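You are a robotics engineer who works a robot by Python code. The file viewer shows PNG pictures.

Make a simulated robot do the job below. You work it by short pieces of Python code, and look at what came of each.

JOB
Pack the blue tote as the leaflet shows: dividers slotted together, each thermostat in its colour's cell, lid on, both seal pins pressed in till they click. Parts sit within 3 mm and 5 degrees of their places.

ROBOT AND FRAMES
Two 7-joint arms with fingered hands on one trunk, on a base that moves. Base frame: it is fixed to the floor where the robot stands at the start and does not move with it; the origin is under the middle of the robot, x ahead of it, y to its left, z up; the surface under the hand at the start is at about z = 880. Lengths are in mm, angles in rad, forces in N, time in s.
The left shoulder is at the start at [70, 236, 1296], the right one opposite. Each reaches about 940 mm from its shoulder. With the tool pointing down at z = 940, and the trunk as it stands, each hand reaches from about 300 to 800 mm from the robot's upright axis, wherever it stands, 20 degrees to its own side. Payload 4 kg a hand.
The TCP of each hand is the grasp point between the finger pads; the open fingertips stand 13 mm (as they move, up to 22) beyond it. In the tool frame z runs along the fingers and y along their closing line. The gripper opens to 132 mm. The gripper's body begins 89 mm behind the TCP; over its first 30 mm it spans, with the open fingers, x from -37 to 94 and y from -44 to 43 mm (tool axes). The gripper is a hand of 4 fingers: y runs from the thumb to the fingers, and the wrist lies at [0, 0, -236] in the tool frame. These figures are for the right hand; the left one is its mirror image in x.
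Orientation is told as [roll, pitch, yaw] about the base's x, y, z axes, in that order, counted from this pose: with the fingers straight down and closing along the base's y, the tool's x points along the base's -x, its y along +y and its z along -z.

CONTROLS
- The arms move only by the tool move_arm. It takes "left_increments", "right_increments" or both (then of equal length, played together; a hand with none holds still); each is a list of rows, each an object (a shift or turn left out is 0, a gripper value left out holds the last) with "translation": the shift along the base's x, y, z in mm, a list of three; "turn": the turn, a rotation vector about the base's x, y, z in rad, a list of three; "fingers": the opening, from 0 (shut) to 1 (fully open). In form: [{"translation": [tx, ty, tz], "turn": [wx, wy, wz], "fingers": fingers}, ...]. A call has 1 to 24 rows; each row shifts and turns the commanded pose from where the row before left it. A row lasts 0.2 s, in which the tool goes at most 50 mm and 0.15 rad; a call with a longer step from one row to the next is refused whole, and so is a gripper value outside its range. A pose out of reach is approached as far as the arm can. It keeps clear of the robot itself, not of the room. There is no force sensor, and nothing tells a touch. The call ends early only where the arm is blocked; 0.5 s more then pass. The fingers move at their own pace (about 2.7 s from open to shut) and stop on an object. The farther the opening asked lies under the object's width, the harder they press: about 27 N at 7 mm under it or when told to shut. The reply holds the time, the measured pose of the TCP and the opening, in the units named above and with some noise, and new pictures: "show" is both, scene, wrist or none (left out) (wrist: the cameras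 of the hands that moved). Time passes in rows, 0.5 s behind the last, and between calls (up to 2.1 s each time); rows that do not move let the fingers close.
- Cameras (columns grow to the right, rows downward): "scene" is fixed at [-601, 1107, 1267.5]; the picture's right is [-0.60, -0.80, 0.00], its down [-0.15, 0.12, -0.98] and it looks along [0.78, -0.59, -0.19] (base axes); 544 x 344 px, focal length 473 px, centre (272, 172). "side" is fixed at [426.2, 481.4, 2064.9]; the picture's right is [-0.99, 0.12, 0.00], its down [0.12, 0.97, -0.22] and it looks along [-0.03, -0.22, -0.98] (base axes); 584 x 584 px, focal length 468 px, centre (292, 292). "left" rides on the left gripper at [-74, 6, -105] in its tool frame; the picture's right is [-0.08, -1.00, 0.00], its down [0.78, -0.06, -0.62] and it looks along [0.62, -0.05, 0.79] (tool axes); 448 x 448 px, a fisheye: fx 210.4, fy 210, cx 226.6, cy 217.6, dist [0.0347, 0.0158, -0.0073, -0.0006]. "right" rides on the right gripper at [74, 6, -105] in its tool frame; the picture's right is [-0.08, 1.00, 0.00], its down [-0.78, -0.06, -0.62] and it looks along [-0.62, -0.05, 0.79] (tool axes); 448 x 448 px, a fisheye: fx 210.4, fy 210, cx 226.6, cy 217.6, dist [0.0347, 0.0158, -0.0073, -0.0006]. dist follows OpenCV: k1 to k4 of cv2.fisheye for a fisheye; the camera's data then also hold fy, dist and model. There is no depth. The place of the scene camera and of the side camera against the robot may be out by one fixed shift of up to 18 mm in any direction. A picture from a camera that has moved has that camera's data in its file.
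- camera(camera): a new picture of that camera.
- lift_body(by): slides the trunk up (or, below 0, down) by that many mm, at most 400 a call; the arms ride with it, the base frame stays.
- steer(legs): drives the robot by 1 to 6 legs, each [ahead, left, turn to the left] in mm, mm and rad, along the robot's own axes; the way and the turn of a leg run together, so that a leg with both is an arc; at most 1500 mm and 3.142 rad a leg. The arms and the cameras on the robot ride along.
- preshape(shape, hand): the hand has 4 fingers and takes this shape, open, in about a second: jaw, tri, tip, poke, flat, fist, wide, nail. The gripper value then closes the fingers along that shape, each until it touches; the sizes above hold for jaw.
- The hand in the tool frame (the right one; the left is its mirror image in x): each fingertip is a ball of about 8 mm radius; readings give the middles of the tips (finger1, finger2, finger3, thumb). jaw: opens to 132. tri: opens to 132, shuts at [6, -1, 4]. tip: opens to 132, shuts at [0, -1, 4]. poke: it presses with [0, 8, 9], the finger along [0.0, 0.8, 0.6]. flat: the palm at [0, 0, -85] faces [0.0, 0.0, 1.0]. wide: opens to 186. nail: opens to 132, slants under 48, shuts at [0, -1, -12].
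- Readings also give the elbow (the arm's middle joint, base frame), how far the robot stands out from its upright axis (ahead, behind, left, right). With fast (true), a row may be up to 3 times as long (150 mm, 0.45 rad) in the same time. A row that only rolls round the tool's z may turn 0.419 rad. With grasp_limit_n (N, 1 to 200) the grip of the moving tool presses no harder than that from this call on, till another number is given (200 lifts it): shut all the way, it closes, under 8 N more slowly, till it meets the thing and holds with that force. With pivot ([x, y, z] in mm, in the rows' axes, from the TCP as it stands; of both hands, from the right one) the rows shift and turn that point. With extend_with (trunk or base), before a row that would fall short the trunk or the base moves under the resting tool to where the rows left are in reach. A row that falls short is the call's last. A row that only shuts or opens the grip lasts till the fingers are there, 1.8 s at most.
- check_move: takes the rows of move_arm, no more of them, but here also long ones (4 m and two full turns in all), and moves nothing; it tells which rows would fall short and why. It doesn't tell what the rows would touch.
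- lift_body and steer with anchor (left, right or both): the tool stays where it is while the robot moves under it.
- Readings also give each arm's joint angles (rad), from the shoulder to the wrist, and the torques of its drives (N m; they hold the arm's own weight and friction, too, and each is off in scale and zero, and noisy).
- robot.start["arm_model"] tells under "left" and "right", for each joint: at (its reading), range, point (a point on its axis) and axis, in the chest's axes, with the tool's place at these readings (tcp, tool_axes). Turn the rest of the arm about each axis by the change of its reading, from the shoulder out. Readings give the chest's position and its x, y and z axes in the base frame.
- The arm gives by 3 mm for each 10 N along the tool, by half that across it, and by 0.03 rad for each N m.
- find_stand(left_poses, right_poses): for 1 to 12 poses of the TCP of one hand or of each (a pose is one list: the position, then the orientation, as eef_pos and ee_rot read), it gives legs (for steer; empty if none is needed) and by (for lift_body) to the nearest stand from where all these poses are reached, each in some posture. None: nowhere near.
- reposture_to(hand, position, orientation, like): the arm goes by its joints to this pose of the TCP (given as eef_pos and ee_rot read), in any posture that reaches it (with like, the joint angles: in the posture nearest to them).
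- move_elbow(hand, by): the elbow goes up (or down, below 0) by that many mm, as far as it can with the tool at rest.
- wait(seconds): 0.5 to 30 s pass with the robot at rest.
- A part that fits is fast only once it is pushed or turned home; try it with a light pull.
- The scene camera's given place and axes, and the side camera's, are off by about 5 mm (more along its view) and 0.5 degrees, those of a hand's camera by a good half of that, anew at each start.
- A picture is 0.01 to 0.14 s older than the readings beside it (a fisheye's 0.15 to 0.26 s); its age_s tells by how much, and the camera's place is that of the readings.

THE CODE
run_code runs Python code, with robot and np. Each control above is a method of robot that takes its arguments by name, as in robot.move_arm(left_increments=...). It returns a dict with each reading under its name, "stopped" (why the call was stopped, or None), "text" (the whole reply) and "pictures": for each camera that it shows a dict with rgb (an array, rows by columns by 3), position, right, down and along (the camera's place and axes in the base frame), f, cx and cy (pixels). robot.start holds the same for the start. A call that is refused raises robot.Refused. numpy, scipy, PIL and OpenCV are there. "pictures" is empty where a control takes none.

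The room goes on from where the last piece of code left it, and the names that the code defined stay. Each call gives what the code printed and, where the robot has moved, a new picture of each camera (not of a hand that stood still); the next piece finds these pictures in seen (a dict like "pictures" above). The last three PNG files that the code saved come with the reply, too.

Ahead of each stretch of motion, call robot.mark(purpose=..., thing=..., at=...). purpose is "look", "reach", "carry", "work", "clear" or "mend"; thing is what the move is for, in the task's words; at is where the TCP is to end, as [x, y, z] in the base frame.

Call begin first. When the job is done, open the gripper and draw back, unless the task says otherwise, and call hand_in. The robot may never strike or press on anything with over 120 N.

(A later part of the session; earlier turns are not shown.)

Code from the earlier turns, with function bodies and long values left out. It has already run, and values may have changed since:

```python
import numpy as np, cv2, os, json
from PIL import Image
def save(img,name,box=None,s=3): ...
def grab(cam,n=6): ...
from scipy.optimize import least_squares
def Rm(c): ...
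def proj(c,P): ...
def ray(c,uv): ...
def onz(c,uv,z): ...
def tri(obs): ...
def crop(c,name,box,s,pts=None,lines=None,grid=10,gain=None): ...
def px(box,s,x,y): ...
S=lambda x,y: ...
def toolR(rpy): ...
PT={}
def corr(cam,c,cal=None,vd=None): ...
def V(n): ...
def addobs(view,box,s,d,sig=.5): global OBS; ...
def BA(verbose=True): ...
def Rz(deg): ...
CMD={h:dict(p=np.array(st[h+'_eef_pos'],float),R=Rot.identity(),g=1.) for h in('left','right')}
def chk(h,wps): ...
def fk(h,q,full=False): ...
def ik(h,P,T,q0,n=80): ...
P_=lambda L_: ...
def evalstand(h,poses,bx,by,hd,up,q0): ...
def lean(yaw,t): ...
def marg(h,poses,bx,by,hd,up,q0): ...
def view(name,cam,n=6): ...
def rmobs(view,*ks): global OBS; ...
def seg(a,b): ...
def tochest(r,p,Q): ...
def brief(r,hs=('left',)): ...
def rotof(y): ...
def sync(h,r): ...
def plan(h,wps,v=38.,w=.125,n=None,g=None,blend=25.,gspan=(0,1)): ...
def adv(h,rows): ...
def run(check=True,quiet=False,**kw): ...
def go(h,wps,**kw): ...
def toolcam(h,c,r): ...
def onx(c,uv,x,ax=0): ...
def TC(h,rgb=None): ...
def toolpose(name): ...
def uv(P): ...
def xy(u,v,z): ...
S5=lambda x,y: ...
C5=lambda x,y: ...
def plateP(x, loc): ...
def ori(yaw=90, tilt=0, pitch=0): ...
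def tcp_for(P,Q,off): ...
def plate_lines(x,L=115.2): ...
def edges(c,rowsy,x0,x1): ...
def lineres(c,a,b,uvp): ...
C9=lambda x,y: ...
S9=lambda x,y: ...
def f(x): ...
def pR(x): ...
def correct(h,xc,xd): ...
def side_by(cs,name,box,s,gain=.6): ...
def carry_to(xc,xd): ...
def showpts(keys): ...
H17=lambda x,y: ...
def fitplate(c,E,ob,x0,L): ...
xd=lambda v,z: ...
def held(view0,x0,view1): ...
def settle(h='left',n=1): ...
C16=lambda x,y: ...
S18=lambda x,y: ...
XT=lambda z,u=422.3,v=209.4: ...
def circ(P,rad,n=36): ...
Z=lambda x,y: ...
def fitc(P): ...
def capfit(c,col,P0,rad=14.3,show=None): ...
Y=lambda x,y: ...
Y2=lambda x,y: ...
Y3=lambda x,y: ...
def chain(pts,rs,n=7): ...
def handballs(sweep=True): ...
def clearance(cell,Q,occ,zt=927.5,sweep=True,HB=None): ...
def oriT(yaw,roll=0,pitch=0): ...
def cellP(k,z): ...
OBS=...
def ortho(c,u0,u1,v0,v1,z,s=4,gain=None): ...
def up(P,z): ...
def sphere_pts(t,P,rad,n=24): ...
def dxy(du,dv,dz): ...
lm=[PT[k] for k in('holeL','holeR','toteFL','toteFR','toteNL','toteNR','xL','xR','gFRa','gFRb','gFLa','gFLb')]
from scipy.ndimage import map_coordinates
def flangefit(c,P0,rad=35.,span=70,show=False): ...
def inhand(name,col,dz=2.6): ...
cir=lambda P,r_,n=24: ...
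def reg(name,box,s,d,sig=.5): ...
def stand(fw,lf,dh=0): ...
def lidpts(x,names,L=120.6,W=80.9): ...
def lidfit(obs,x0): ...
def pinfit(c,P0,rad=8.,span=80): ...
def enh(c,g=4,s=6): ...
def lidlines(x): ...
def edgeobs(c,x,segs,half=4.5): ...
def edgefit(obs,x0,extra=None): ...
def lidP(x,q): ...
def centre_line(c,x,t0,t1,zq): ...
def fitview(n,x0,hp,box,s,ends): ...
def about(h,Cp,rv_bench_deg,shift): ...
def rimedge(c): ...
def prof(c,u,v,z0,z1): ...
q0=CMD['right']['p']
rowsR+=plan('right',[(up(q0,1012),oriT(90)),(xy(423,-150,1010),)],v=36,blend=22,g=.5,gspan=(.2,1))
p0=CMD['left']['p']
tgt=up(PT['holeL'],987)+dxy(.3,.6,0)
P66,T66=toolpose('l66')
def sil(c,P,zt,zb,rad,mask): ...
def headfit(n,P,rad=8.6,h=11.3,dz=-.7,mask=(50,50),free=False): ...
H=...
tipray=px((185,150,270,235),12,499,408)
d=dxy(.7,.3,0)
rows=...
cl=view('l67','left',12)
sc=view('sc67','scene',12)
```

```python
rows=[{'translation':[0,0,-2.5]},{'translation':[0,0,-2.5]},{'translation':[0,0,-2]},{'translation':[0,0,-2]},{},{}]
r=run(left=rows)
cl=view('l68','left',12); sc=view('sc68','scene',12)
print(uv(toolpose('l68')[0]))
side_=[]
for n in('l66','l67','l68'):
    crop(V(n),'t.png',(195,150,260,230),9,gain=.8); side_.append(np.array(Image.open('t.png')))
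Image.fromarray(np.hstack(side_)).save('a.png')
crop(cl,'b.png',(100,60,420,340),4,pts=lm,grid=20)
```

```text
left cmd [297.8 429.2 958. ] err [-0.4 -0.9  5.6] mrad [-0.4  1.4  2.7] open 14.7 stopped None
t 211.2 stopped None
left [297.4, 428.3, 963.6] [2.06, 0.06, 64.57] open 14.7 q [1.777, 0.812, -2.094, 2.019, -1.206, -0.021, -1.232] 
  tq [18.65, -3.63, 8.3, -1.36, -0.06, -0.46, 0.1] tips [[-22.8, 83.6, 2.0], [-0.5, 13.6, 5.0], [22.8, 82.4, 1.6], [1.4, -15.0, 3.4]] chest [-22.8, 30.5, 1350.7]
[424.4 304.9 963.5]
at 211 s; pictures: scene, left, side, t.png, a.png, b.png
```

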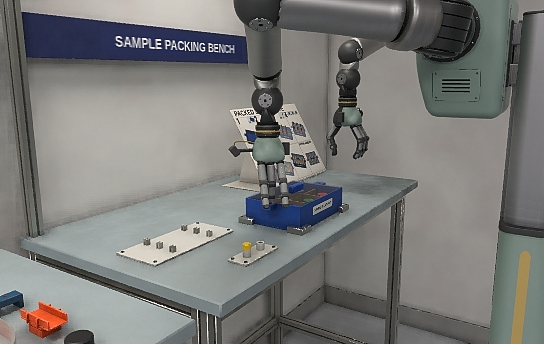

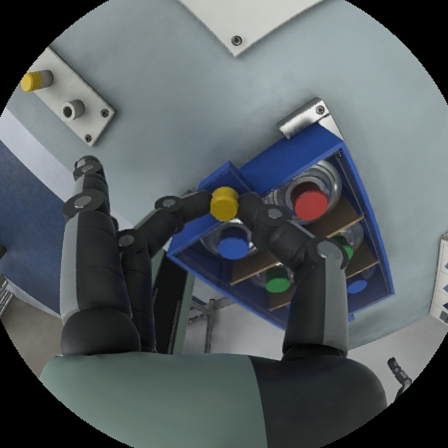

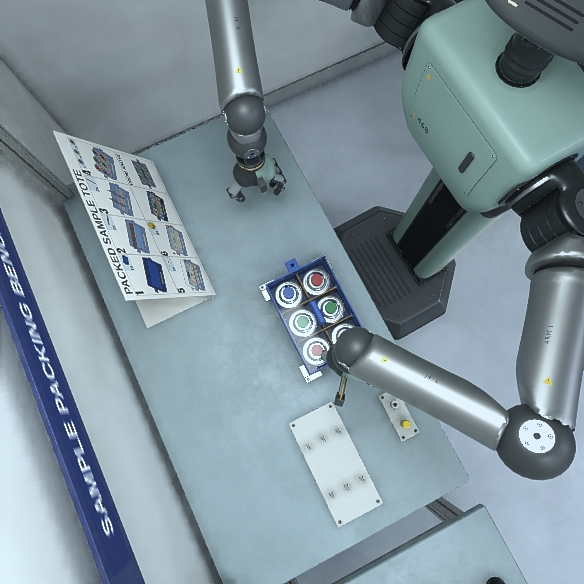

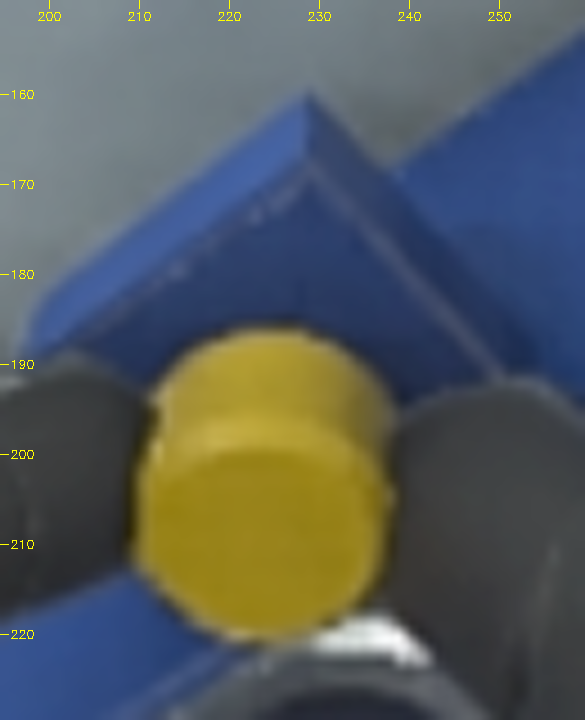

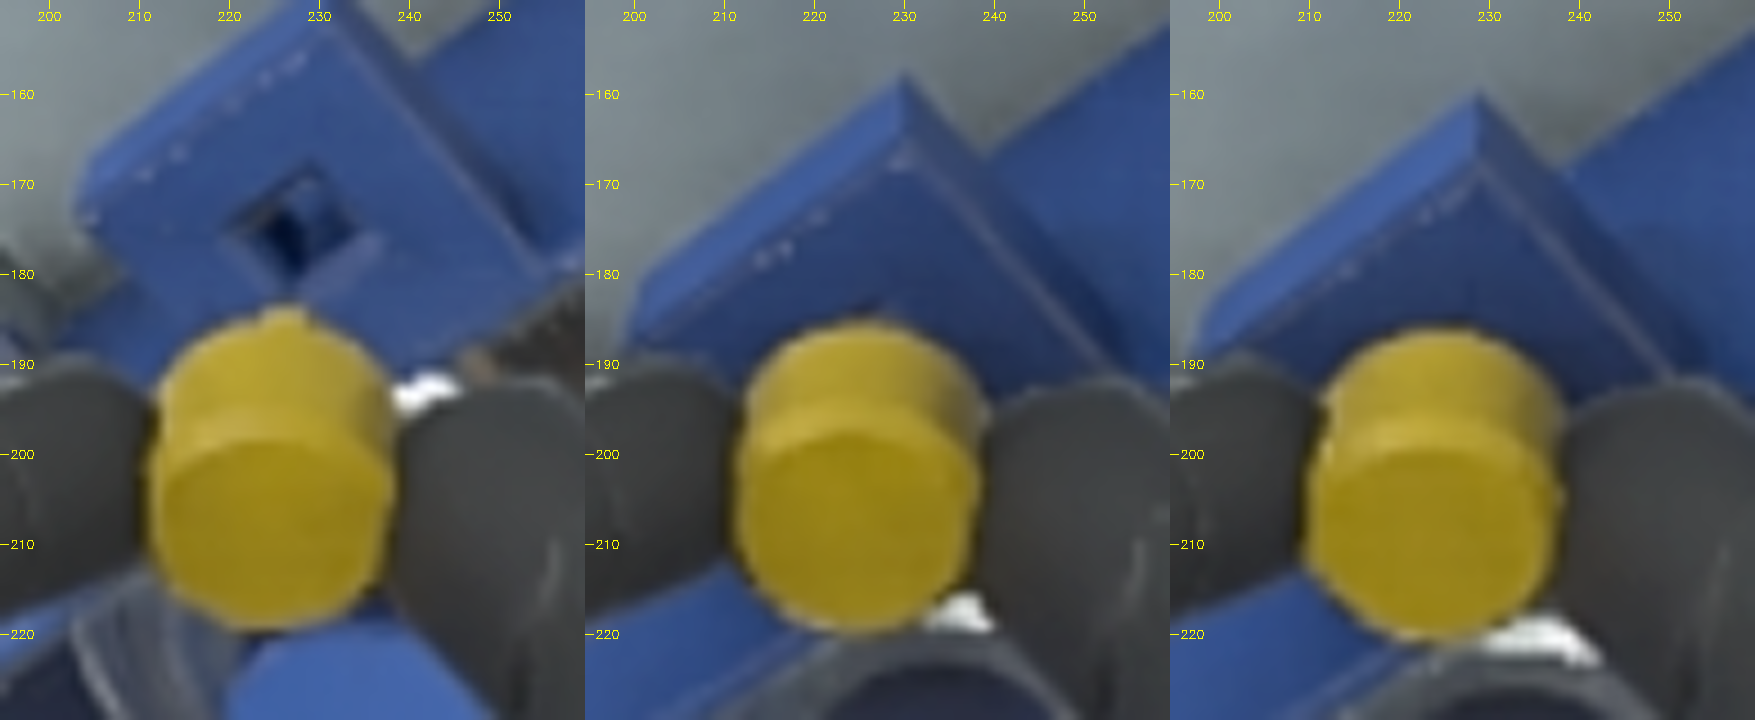

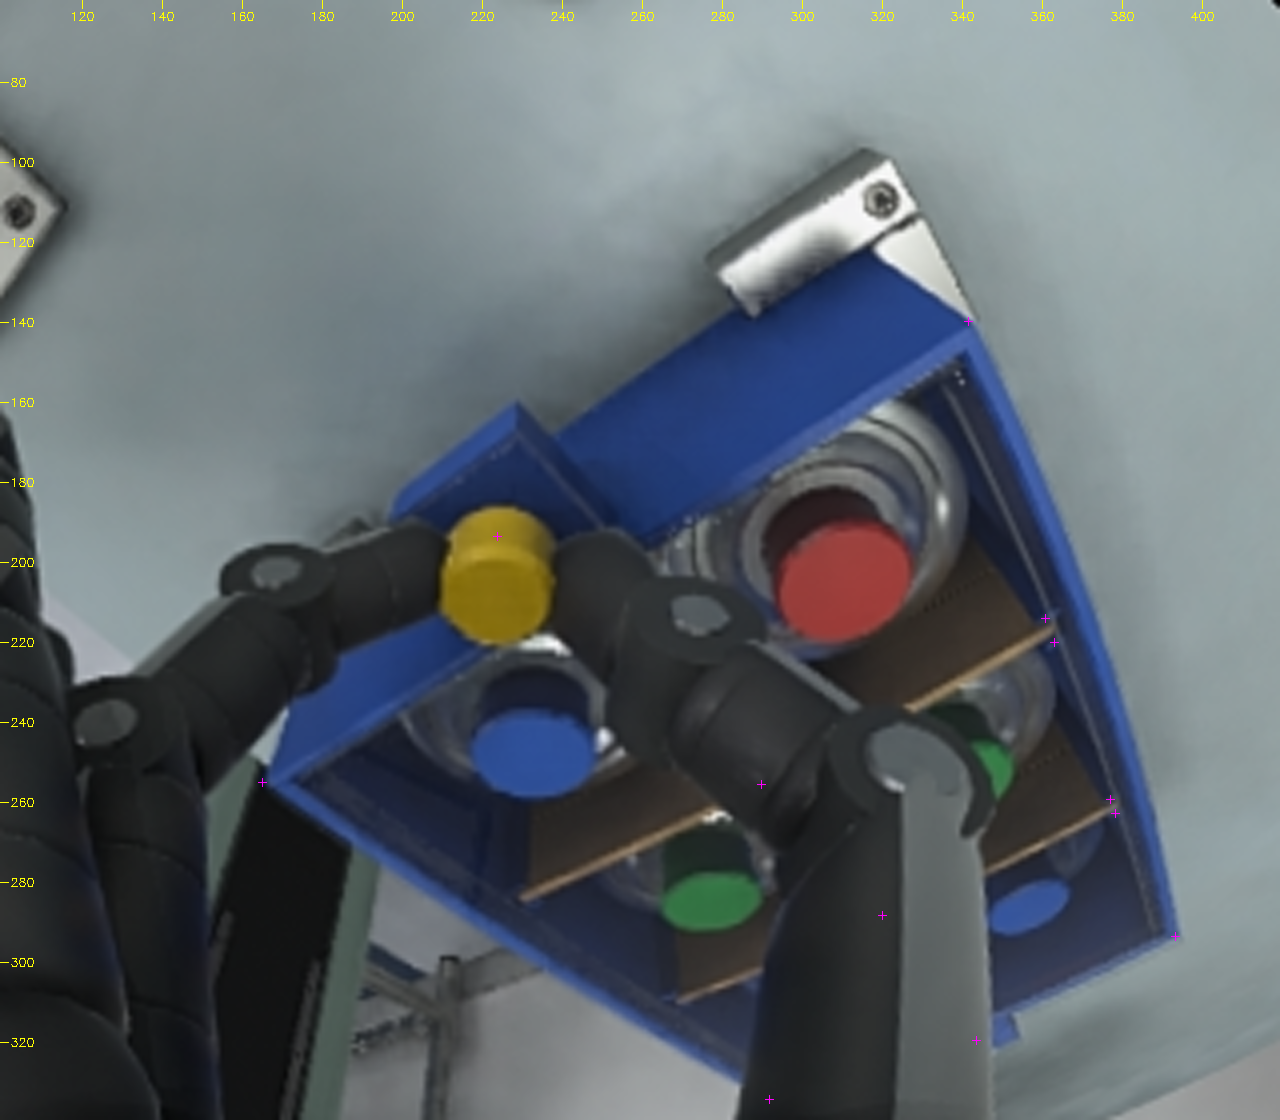

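```python
PT['tabLo']=xy(436.5,318.8,936.0); PT['tabLt']=xy(436.5,318.8,947.2)
def regL(n,d):
    reg(n,(100,60,420,340),4,d); return V(n)
cl=regL('l68',{'toteFR':(1178,938),'toteFL':(971,323),'toteNL':(266,784),'clFL':(881,199),'ppFR':(19,212)})
def headz(n,Pxy,z0,rad=8.6):
    c=V(n); ob=sil(c,up(Pxy,z0),z0-.7,z0-12,rad,(50,50)); out=[]
    for top in(True,False):
        f=lambda x:[np.linalg.norm(onz(c,w,x[0])[:2]-Pxy[:2]-x[1]*sdv)-rad for t,w in ob if t==top]
        a=(Pxy-c['position'])[:2]; a/=np.linalg.norm(a); sdv=np.array([-a[1],a[0]])
        s_=least_squares(f,[z0-(0 if top else 12),0.]); out.append(np.round(s_.x,2).tolist())
    print(n,'top edge z/side',out[0],'bottom edge z/side',out[1]); return out
headz('l68',PT['holeL'],965)
headz('l61',xy(352.9,444.4,0),916); headz('l62',xy(352.9,444.1,0),916)
print(uv(toolpose('l68')[0]))
crop(cl,'a.png',(195,150,260,230),14,gain=.8,pts=[PT['tabLo'],PT['tabLt'],up(PT['tabLt'],950.2)]+cir(up(PT['holeL'],950.2),8.6,20))
```

```text
l68 [-0.4  0.2  0.2  2.3  1.5 -1.1] res [-0.2 -0.2  0.2 -0.   0.1 -0.3  0.1  0.2 -0.4  0.1]
l68 top edge z/side [964.38, -0.06] bottom edge z/side [952.12, -0.03]
l61 top edge z/side [915.31, -0.07] bottom edge z/side [904.17, -0.14]
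l62 top edge z/side [915.87, 0.04] bottom edge z/side [903.93, 0.0]
[424.  305.5 963.6]
at 211 s; pictures: a.png
```

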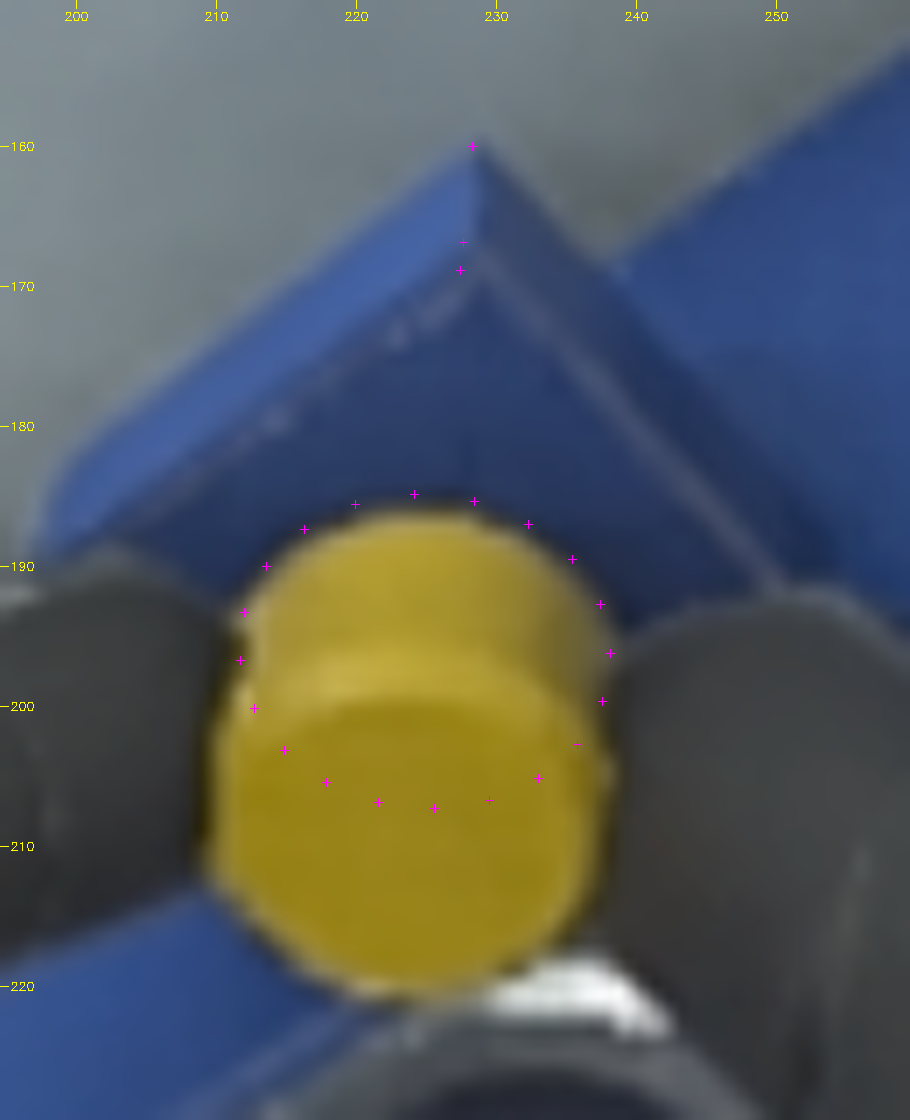

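```python
robot.mark(purpose='work',thing='seal pin',at=up(PT['holeL'],975).tolist())
rows=[{'translation':[0,0,4]},{'fingers':22/132},{'translation':[0,0,8]},{'translation':(dxy(-.4,1.,10)).tolist()},{'fingers':0.},{}]
r=run(left=rows)
cl=view('l69','left',12); print(uv(toolpose('l69')[0]))
crop(cl,'a.png',(185,150,270,235),12,gain=.7)
```

```text
left cmd [297.1 430.  980. ] err [-1.9  0.5  1.3] mrad [-0.   2.3  2.7] open 0.1 stopped None
t 214.5 stopped None
left [295.2, 430.5, 981.3] [2.12, 0.06, 64.57] open 0.1 q [1.81, 0.826, -2.077, 2.044, -1.239, 0.009, -1.222] 
  tq [24.28, -3.78, 12.39, -0.99, -0.3, -0.05, 0.13] tips [[-22.8, 97.3, -9.4], [0.8, 3.5, 4.9], [22.9, 98.8, -9.7], [0.8, -7.8, 3.2]] chest [-19.0, 30.6, 1350.7]
[424.5 308.1 981.5]
at 214 s; pictures: scene, left, side, a.png
```

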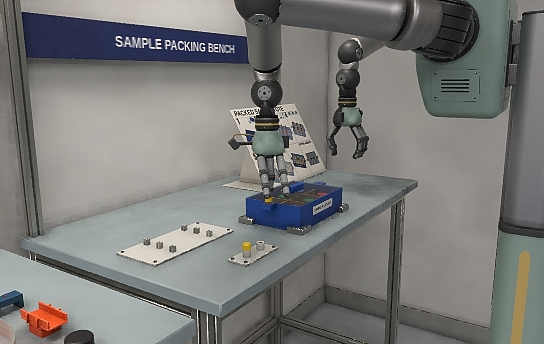

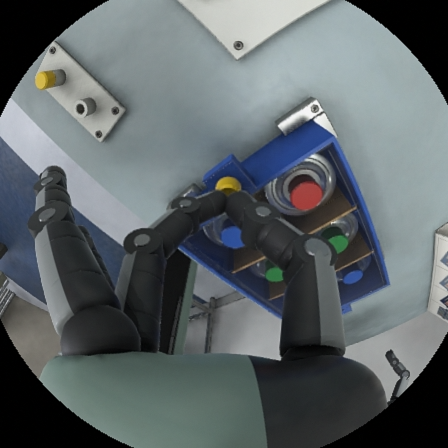

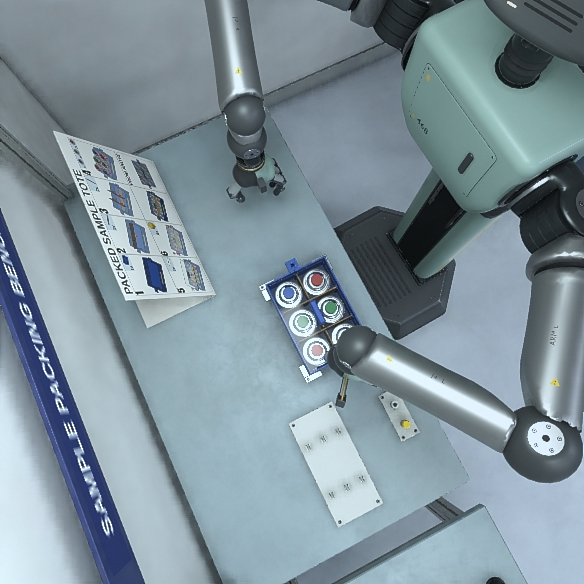

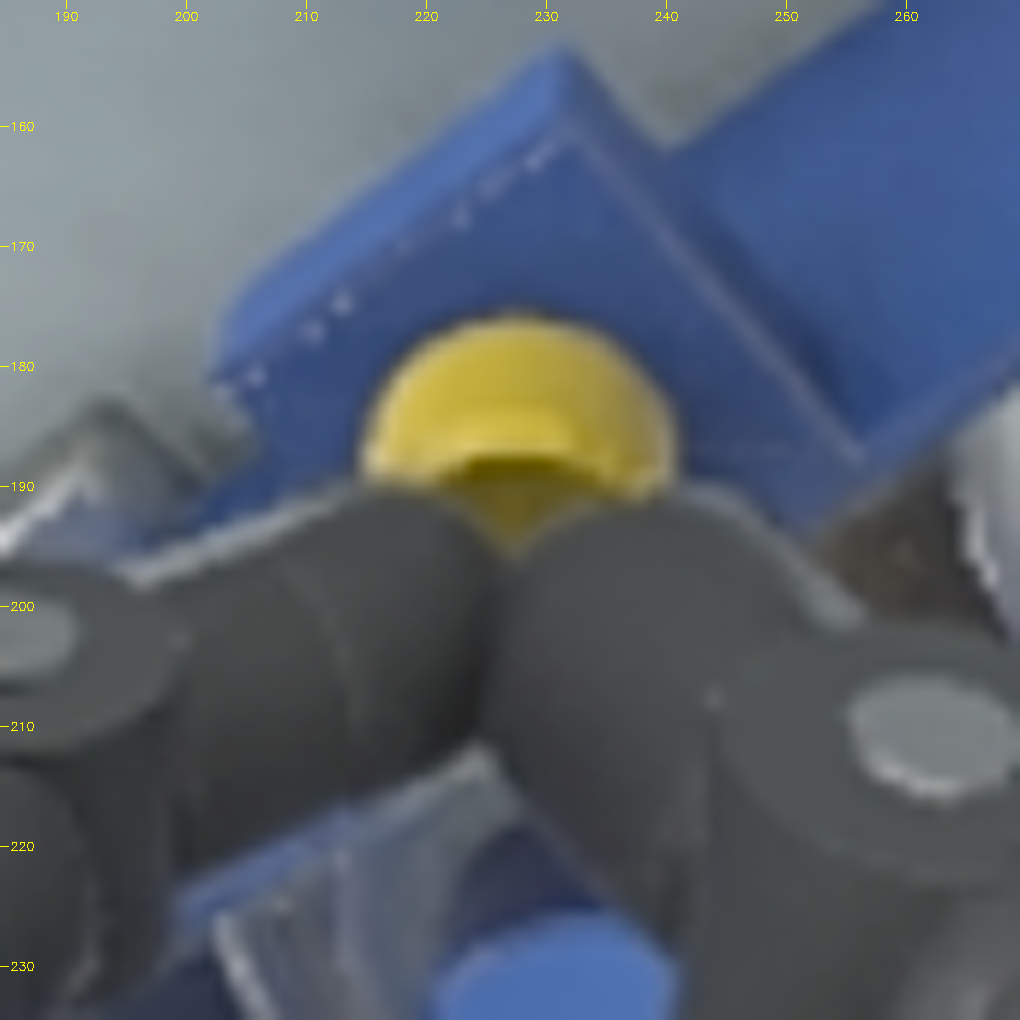

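```python
def autoreg(n,ref,names,w=5):
    """register view n by matching small patches of view ref (warped onto a level plane at each landmark)"""
    global OBS
    c=V(n); c0=V(ref); g=lambda c_:c_['rgb'].astype(float)
    I,I0=g(c),g(c0); OBS=[o for o in OBS if o[0]!=n]
    for k in names:
        P=PT[k]; gg=np.arange(-w,w+.1,.5); G=np.stack(np.meshgrid(gg,gg,[0]),-1).reshape(-1,3)+P
        w0=proj(c0,G); w1=proj(c,G); a=np.stack([map_coordinates(I0[...,j],[w0[:,1],w0[:,0]],order=1) for j in range(3)],1); a=(a-a.mean(0)).ravel(); a/=np.linalg.norm(a)
        def sc(d):
            b=np.stack([map_coordinates(I[...,j],[w1[:,1]+d[1],w1[:,0]+d[0]],order=1) for j in range(3)],1); b=(b-b.mean(0)).ravel(); return a@b/np.linalg.norm(b)
        best=max(((sc((i,j)),i,j) for i in np.arange(-5,5.1,.5) for j in np.arange(-5,5.1,.5)))
        best=max(((sc((best[1]+i,best[2]+j)),best[1]+i,best[2]+j) for i in np.arange(-.5,.51,.1) for j in np.arange(-.5,.51,.1)))
        if best[0]>.8: OBS.append((n,k,proj(c,P)+best[1:],.3))
        else: print('skip',k,best)
    reg(n,(0,0,1,1),1,{}); return V(n)
LM_L=['toteFR','toteFL','toteNL','clFL','ppFR','ppNR','rkNR','tabLo','tabLt']
cl=autoreg('l69','l68',LM_L); P,T=toolpose('l69'); print('tool',uv(P),'tips centre',uv(P+T@[1.5,-2,12.5]))
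def botz(n,Pxy,z0=952,rad=8.6):
    c=V(n); ob=[o for o in sil(c,up(Pxy,z0),z0+11,z0,rad,(0,45)) if not o[0]]
    a=(Pxy-c['position'])[:2]; a/=np.linalg.norm(a); sdv=np.array([-a[1],a[0]])
    s_=least_squares(lambda x:[np.linalg.norm(onz(c,w,x[0])[:2]-Pxy[:2]-x[1]*sdv)-rad for t,w in ob],[z0,0.]); print(n,'bottom edge z/side',np.round(s_.x,2).tolist()); return s_.x[0]
botz('l69',PT['holeL']); botz('l68',PT['holeL'])
```

```text
skip toteNL (np.float64(0.6876003844437292), np.float64(4.8999999999999995), np.float64(5.5))
l69 [ 0.2 -0.7 -1.3  1.   2.9 -1.7] res [-0.  -0.1 -0.9 -0.1  0.3  0.2 -0.2 -0.1 -0.3  0.1  0.3 -0.  -0.1  0.4
  0.5 -0.4]
tool [424.1 307.7 980.2] tips centre [424.1 305.5 967.7]
l69 bottom edge z/side [951.58, 0.02]
l68 bottom edge z/side [952.1, -0.0]
at 214 s; pictures: none, as the robot has not moved
```

```python
rows=[{'translation':dxy(-1.3,-.5,-2).tolist()}]+[{'translation':[0,0,-2.6]}]*5+[{},{}]
r=run(left=rows)
cl=view('l70','left',12); cl=autoreg('l70','l68',LM_L); P,T=toolpose('l70'); print('tool',uv(P),'tips centre',uv(P+T@[1.5,-2,12.5]))
botz('l70',PT['holeL'])
crop(cl,'a.png',(185,150,270,235),12,gain=.7,pts=cir(up(PT['holeL'],950.2),8.6,20))
```

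```text
left cmd [296.  429.1 965. ] err [-0.1 -0.   9.5] mrad [ 2.8 -3.4  3.7] open 0.1 stopped None
t 216.4 stopped None
left [295.9, 429.1, 974.5] [1.89, -0.23, 64.63] open 0.1 q [1.792, 0.822, -2.077, 2.033, -1.23, -0.007, -1.229] 
  tq [13.27, -4.49, 4.93, -1.14, 0.69, -0.35, 0.14] tips [[-22.6, 92.9, -5.2], [-0.5, 4.1, 4.1], [23.1, 93.6, -4.9], [-0.4, -9.7, 3.3]] chest [-22.4, 28.1, 1350.6]
skip toteNL (np.float64(0.6743883252616216), np.float64(-3.1), np.float64(0.4999999999999999))
l70 [-0.6 -0.2 -0.9  0.9  2.6 -1.3] res [-0.   0.1 -0.7 -0.2  0.1  0.1 -0.2 -0.1 -0.1  0.1  0.2 -0.1  0.1  0.5
  0.4 -0.3]
tool [423.4 306.4 974.7] tips centre [423.5 304.3 962.1]
l70 bottom edge z/side [949.26, 0.13]
at 216 s; pictures: scene, left, side, a.png
```

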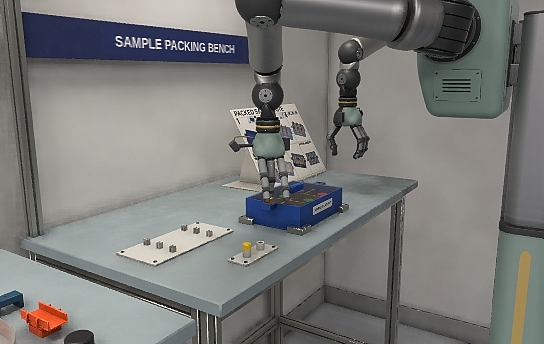

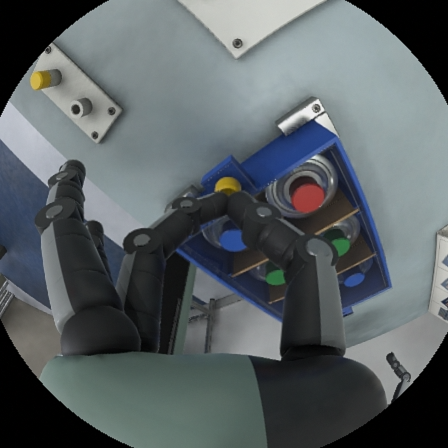

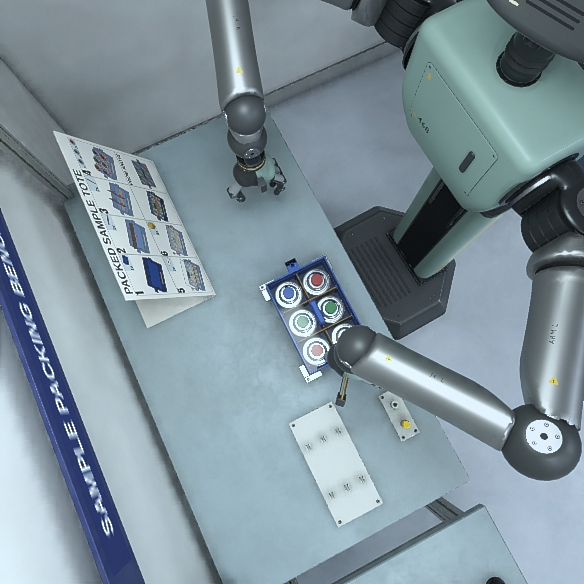

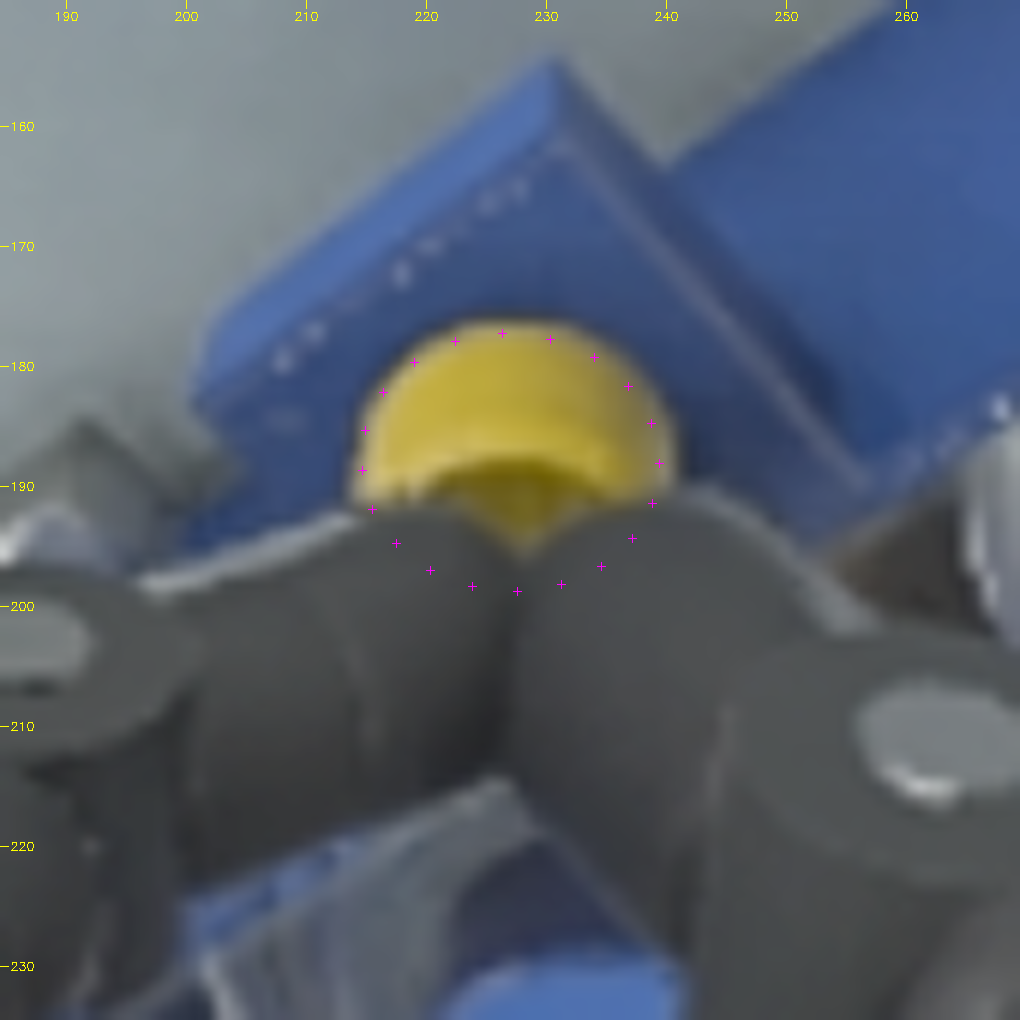

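```python
cr=view('r70','right',12); sd=view('sd70','side',12); sc=view('sc70','scene',12)
def multi(names,box,s,f,**kw):
    o=[]
    for n in names: crop(V(n),'/tmp/t.png',box,s,**kw); o.append(np.array(Image.open('/tmp/t.png')))
    Image.fromarray(np.hstack(o)).save(f)
multi(['r66','r70'],(175,245,305,355),7,'a.png',gain=.8,grid=20)
multi(['sd66','sd70'],(255,250,345,340),9,'b.png',grid=20)
multi(['sc66','sc70'],(285,170,355,230),12,'c.png',gain=.8,grid=20)
```

```text
at 216 s; pictures: b.png, t.png, c.png
```

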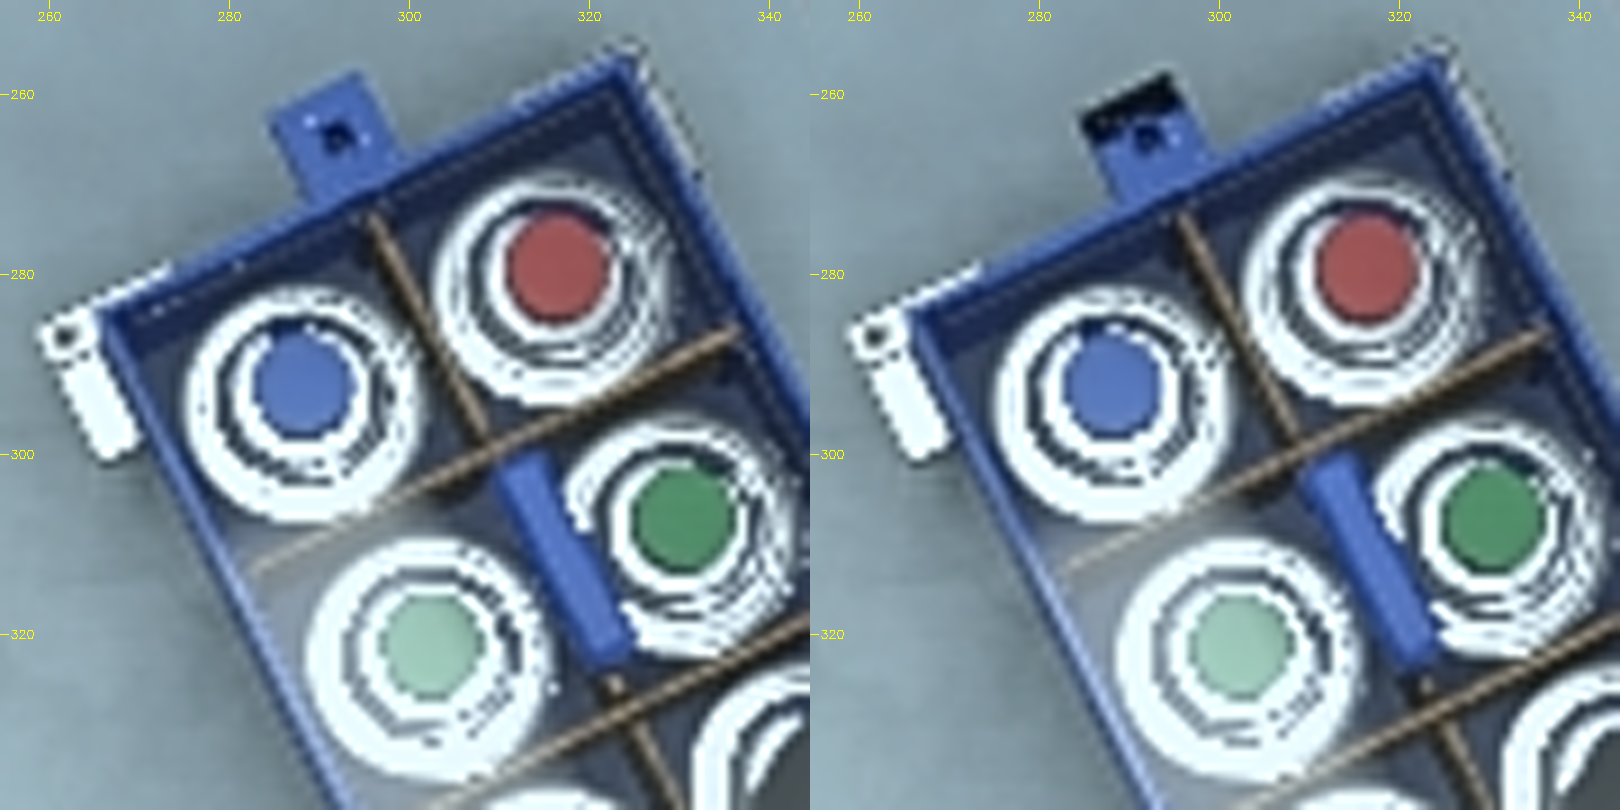

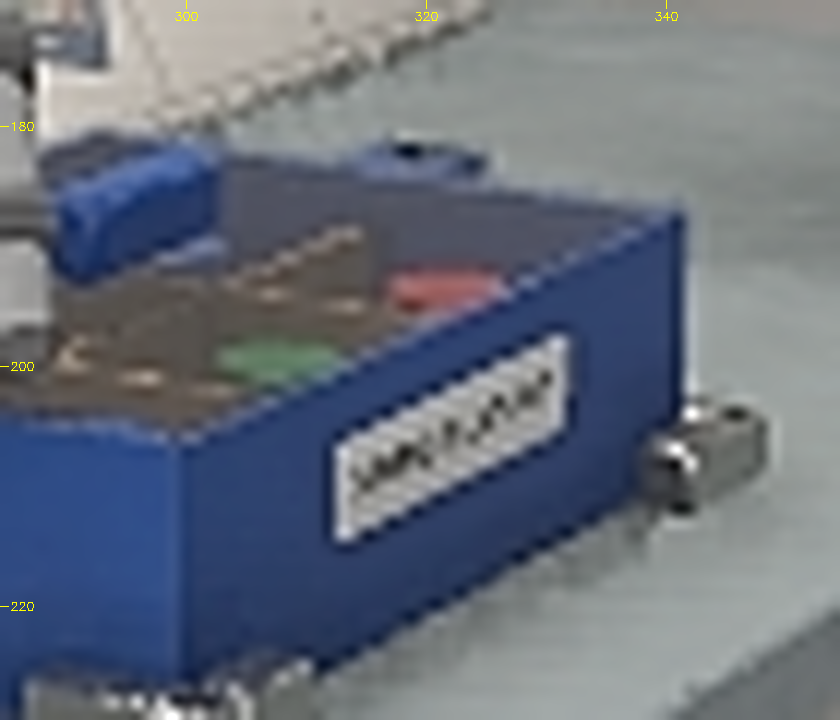

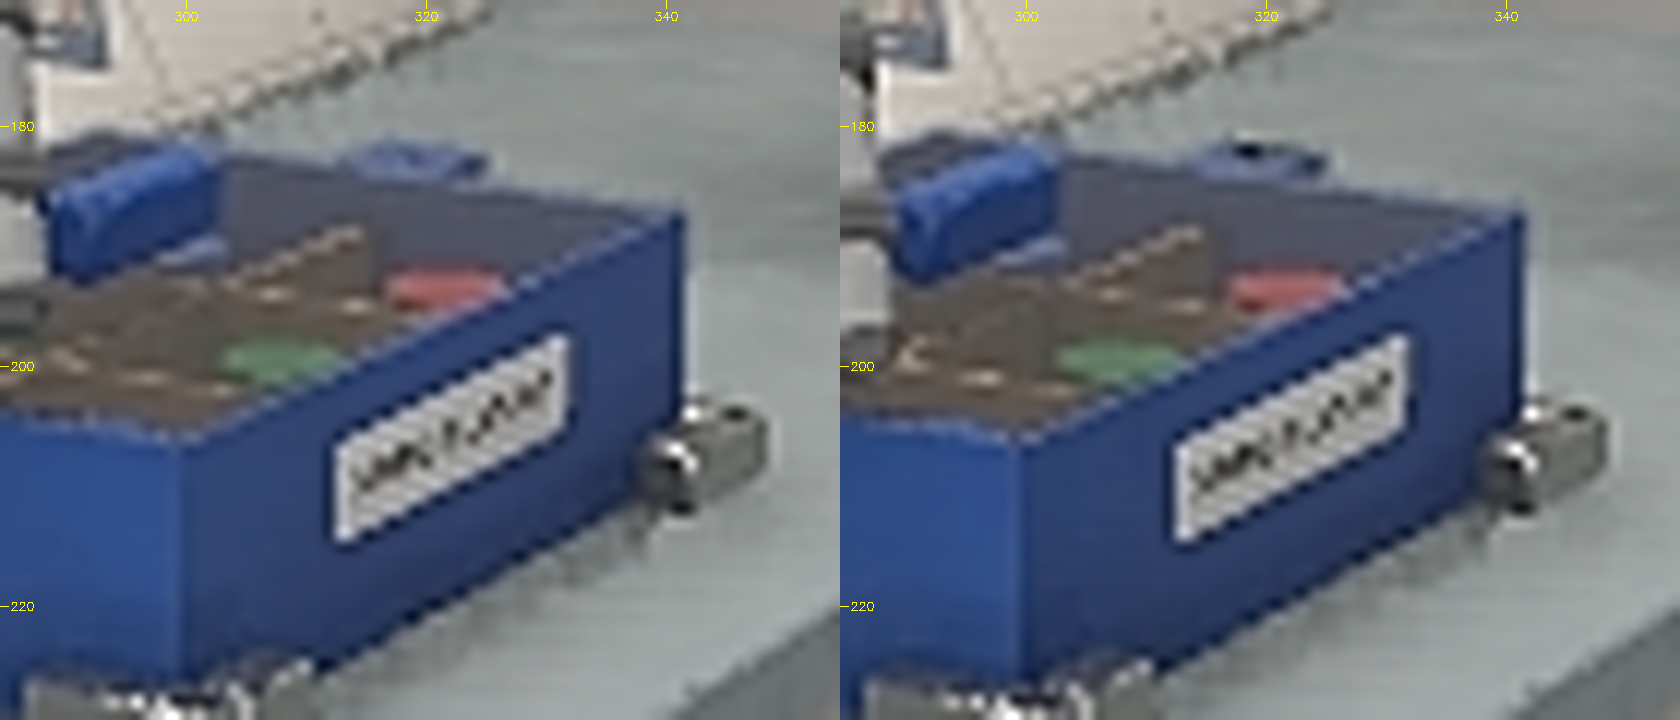

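```python
def multi(names,box,s,f,**kw):
    import io; o=[]
    for n in names:
        b=io.BytesIO(); b.name='x.png'; crop(V(n),b,box,s,**kw); b.seek(0); o.append(np.array(Image.open(b)))
    Image.fromarray(np.hstack(o)).save(f)
multi(['r66','r70'],(175,245,305,355),7,'a.png',gain=.8,grid=20)
multi(['r66','r70'],(215,268,260,305),20,'b.png',gain=.8,grid=10)
```

```text
at 216 s; pictures: a.png, b.png
```

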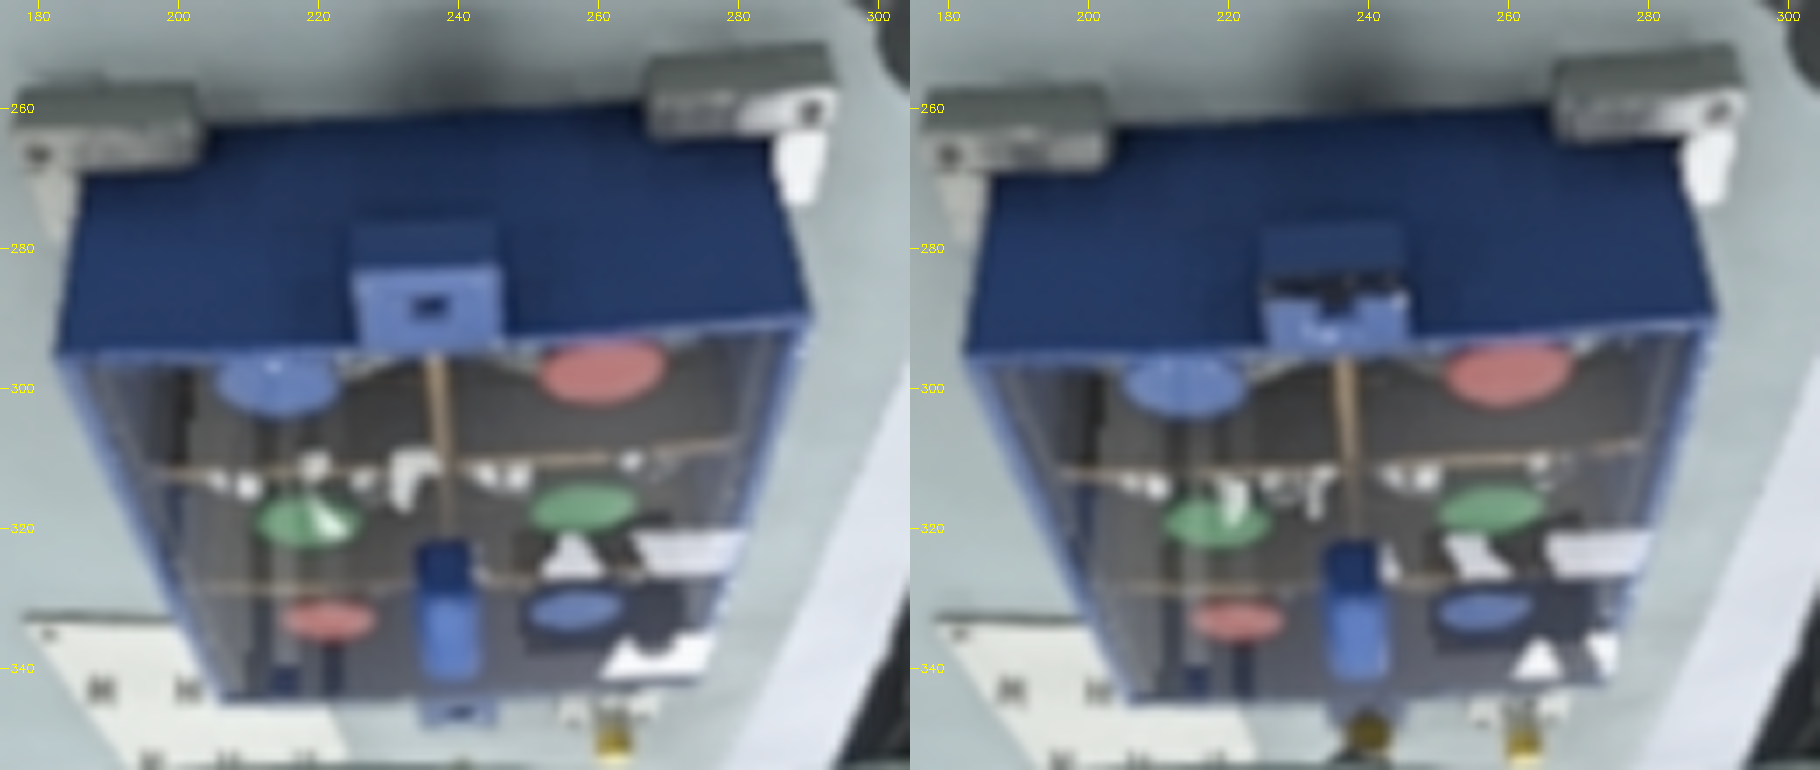

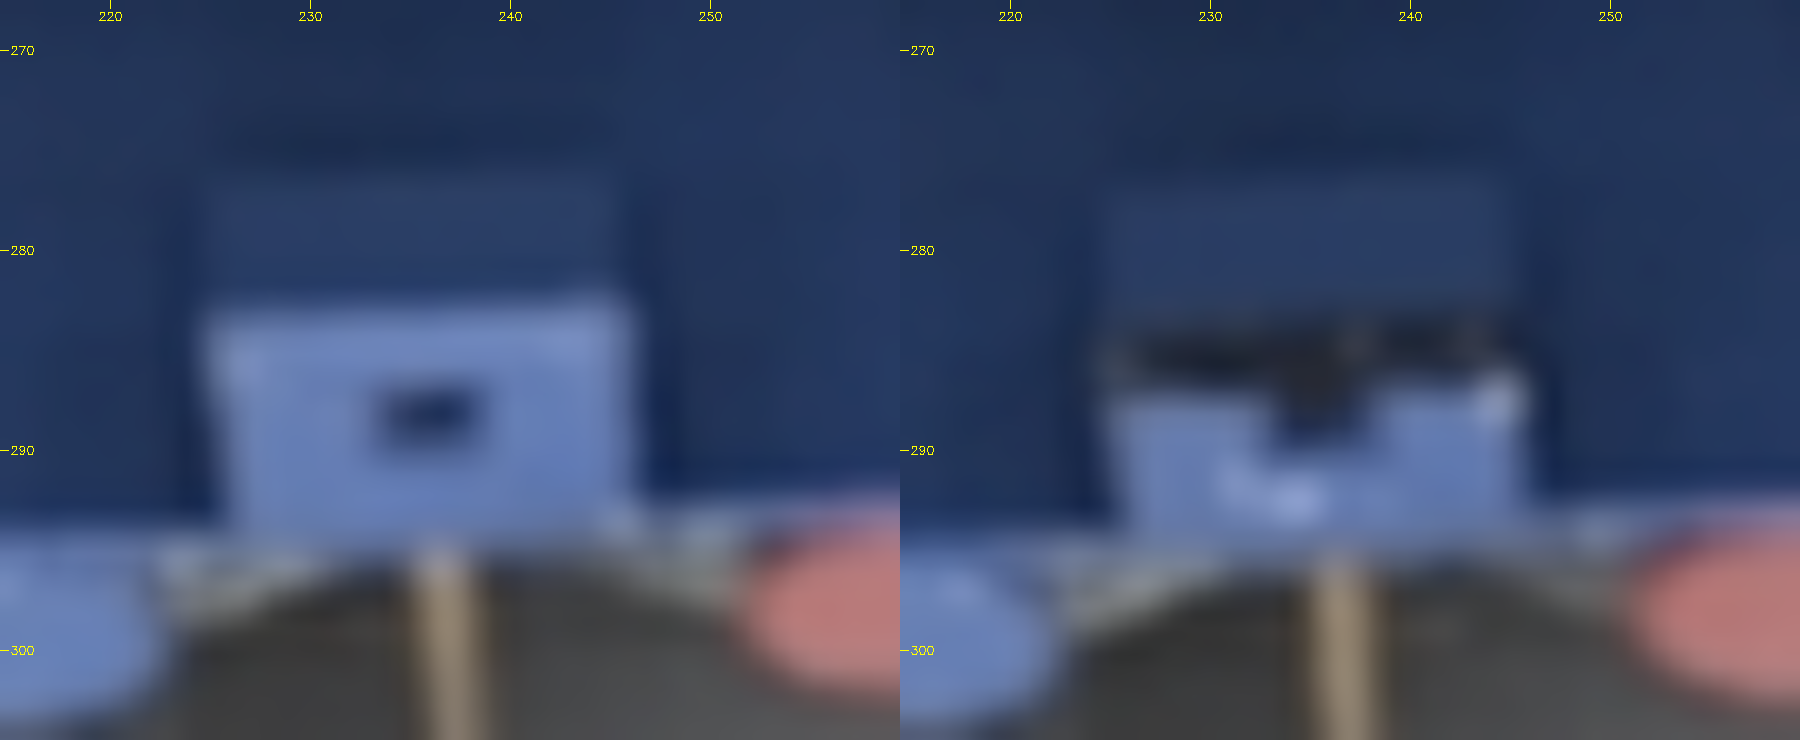

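```python
robot.mark(purpose='work',thing='seal pin',at=up(PT['holeL'],966).tolist())
rows=[{'translation':[0,0,6]},{'translation':[0,0,6.5]},{'fingers':25/132},{'translation':dxy(.3,-.6,-8).tolist()},{'translation':[0,0,-6]},{'fingers':9/132},{},{},{}]
r=run(left=rows)
cl=view('l71','left',12); cl=autoreg('l71','l68',LM_L); print('tool',uv(toolpose('l71')[0])); botz('l71',PT['holeL']); headz('l71',PT['holeL'],962.5)
multi(['l68','l71'],(195,150,260,230),12,'a.png',gain=.8)
```

```text
left cmd [296.5 428.6 963.5] err [-0.9 -1.3  0.9] mrad [-1.8  3.2  3.7] open 16.6 stopped None
t 220.4 stopped None
left [295.6, 427.3, 964.4] [2.12, 0.17, 64.63] open 16.6 q [1.768, 0.817, -2.08, 2.026, -1.218, -0.024, -1.229] 
  tq [24.63, -3.64, 11.99, -0.83, -0.57, -0.04, 0.13] tips [[-23.0, 80.9, 1.4], [0.0, 12.5, 3.8], [22.8, 87.0, 0.5], [-0.2, -17.2, 2.4]] chest [-21.4, 31.7, 1350.4]
l71 [ 1.1 -0.8  0.6  1.   1.3 -0.2] res [ 0.  -0.1  0.1  0.2  0.1 -0.  -0.  -0.1 -0.1 -0.1 -0.2  0.1  0.1  0.1
 -0.   0.1  0.1 -0.3]
tool [423.2 305.7 963.8]
l71 bottom edge z/side [949.75, 0.24]
l71 top edge z/side [961.4, 0.35] bottom edge z/side [949.64, 0.28]
at 220 s; pictures: scene, left, side, a.png
```

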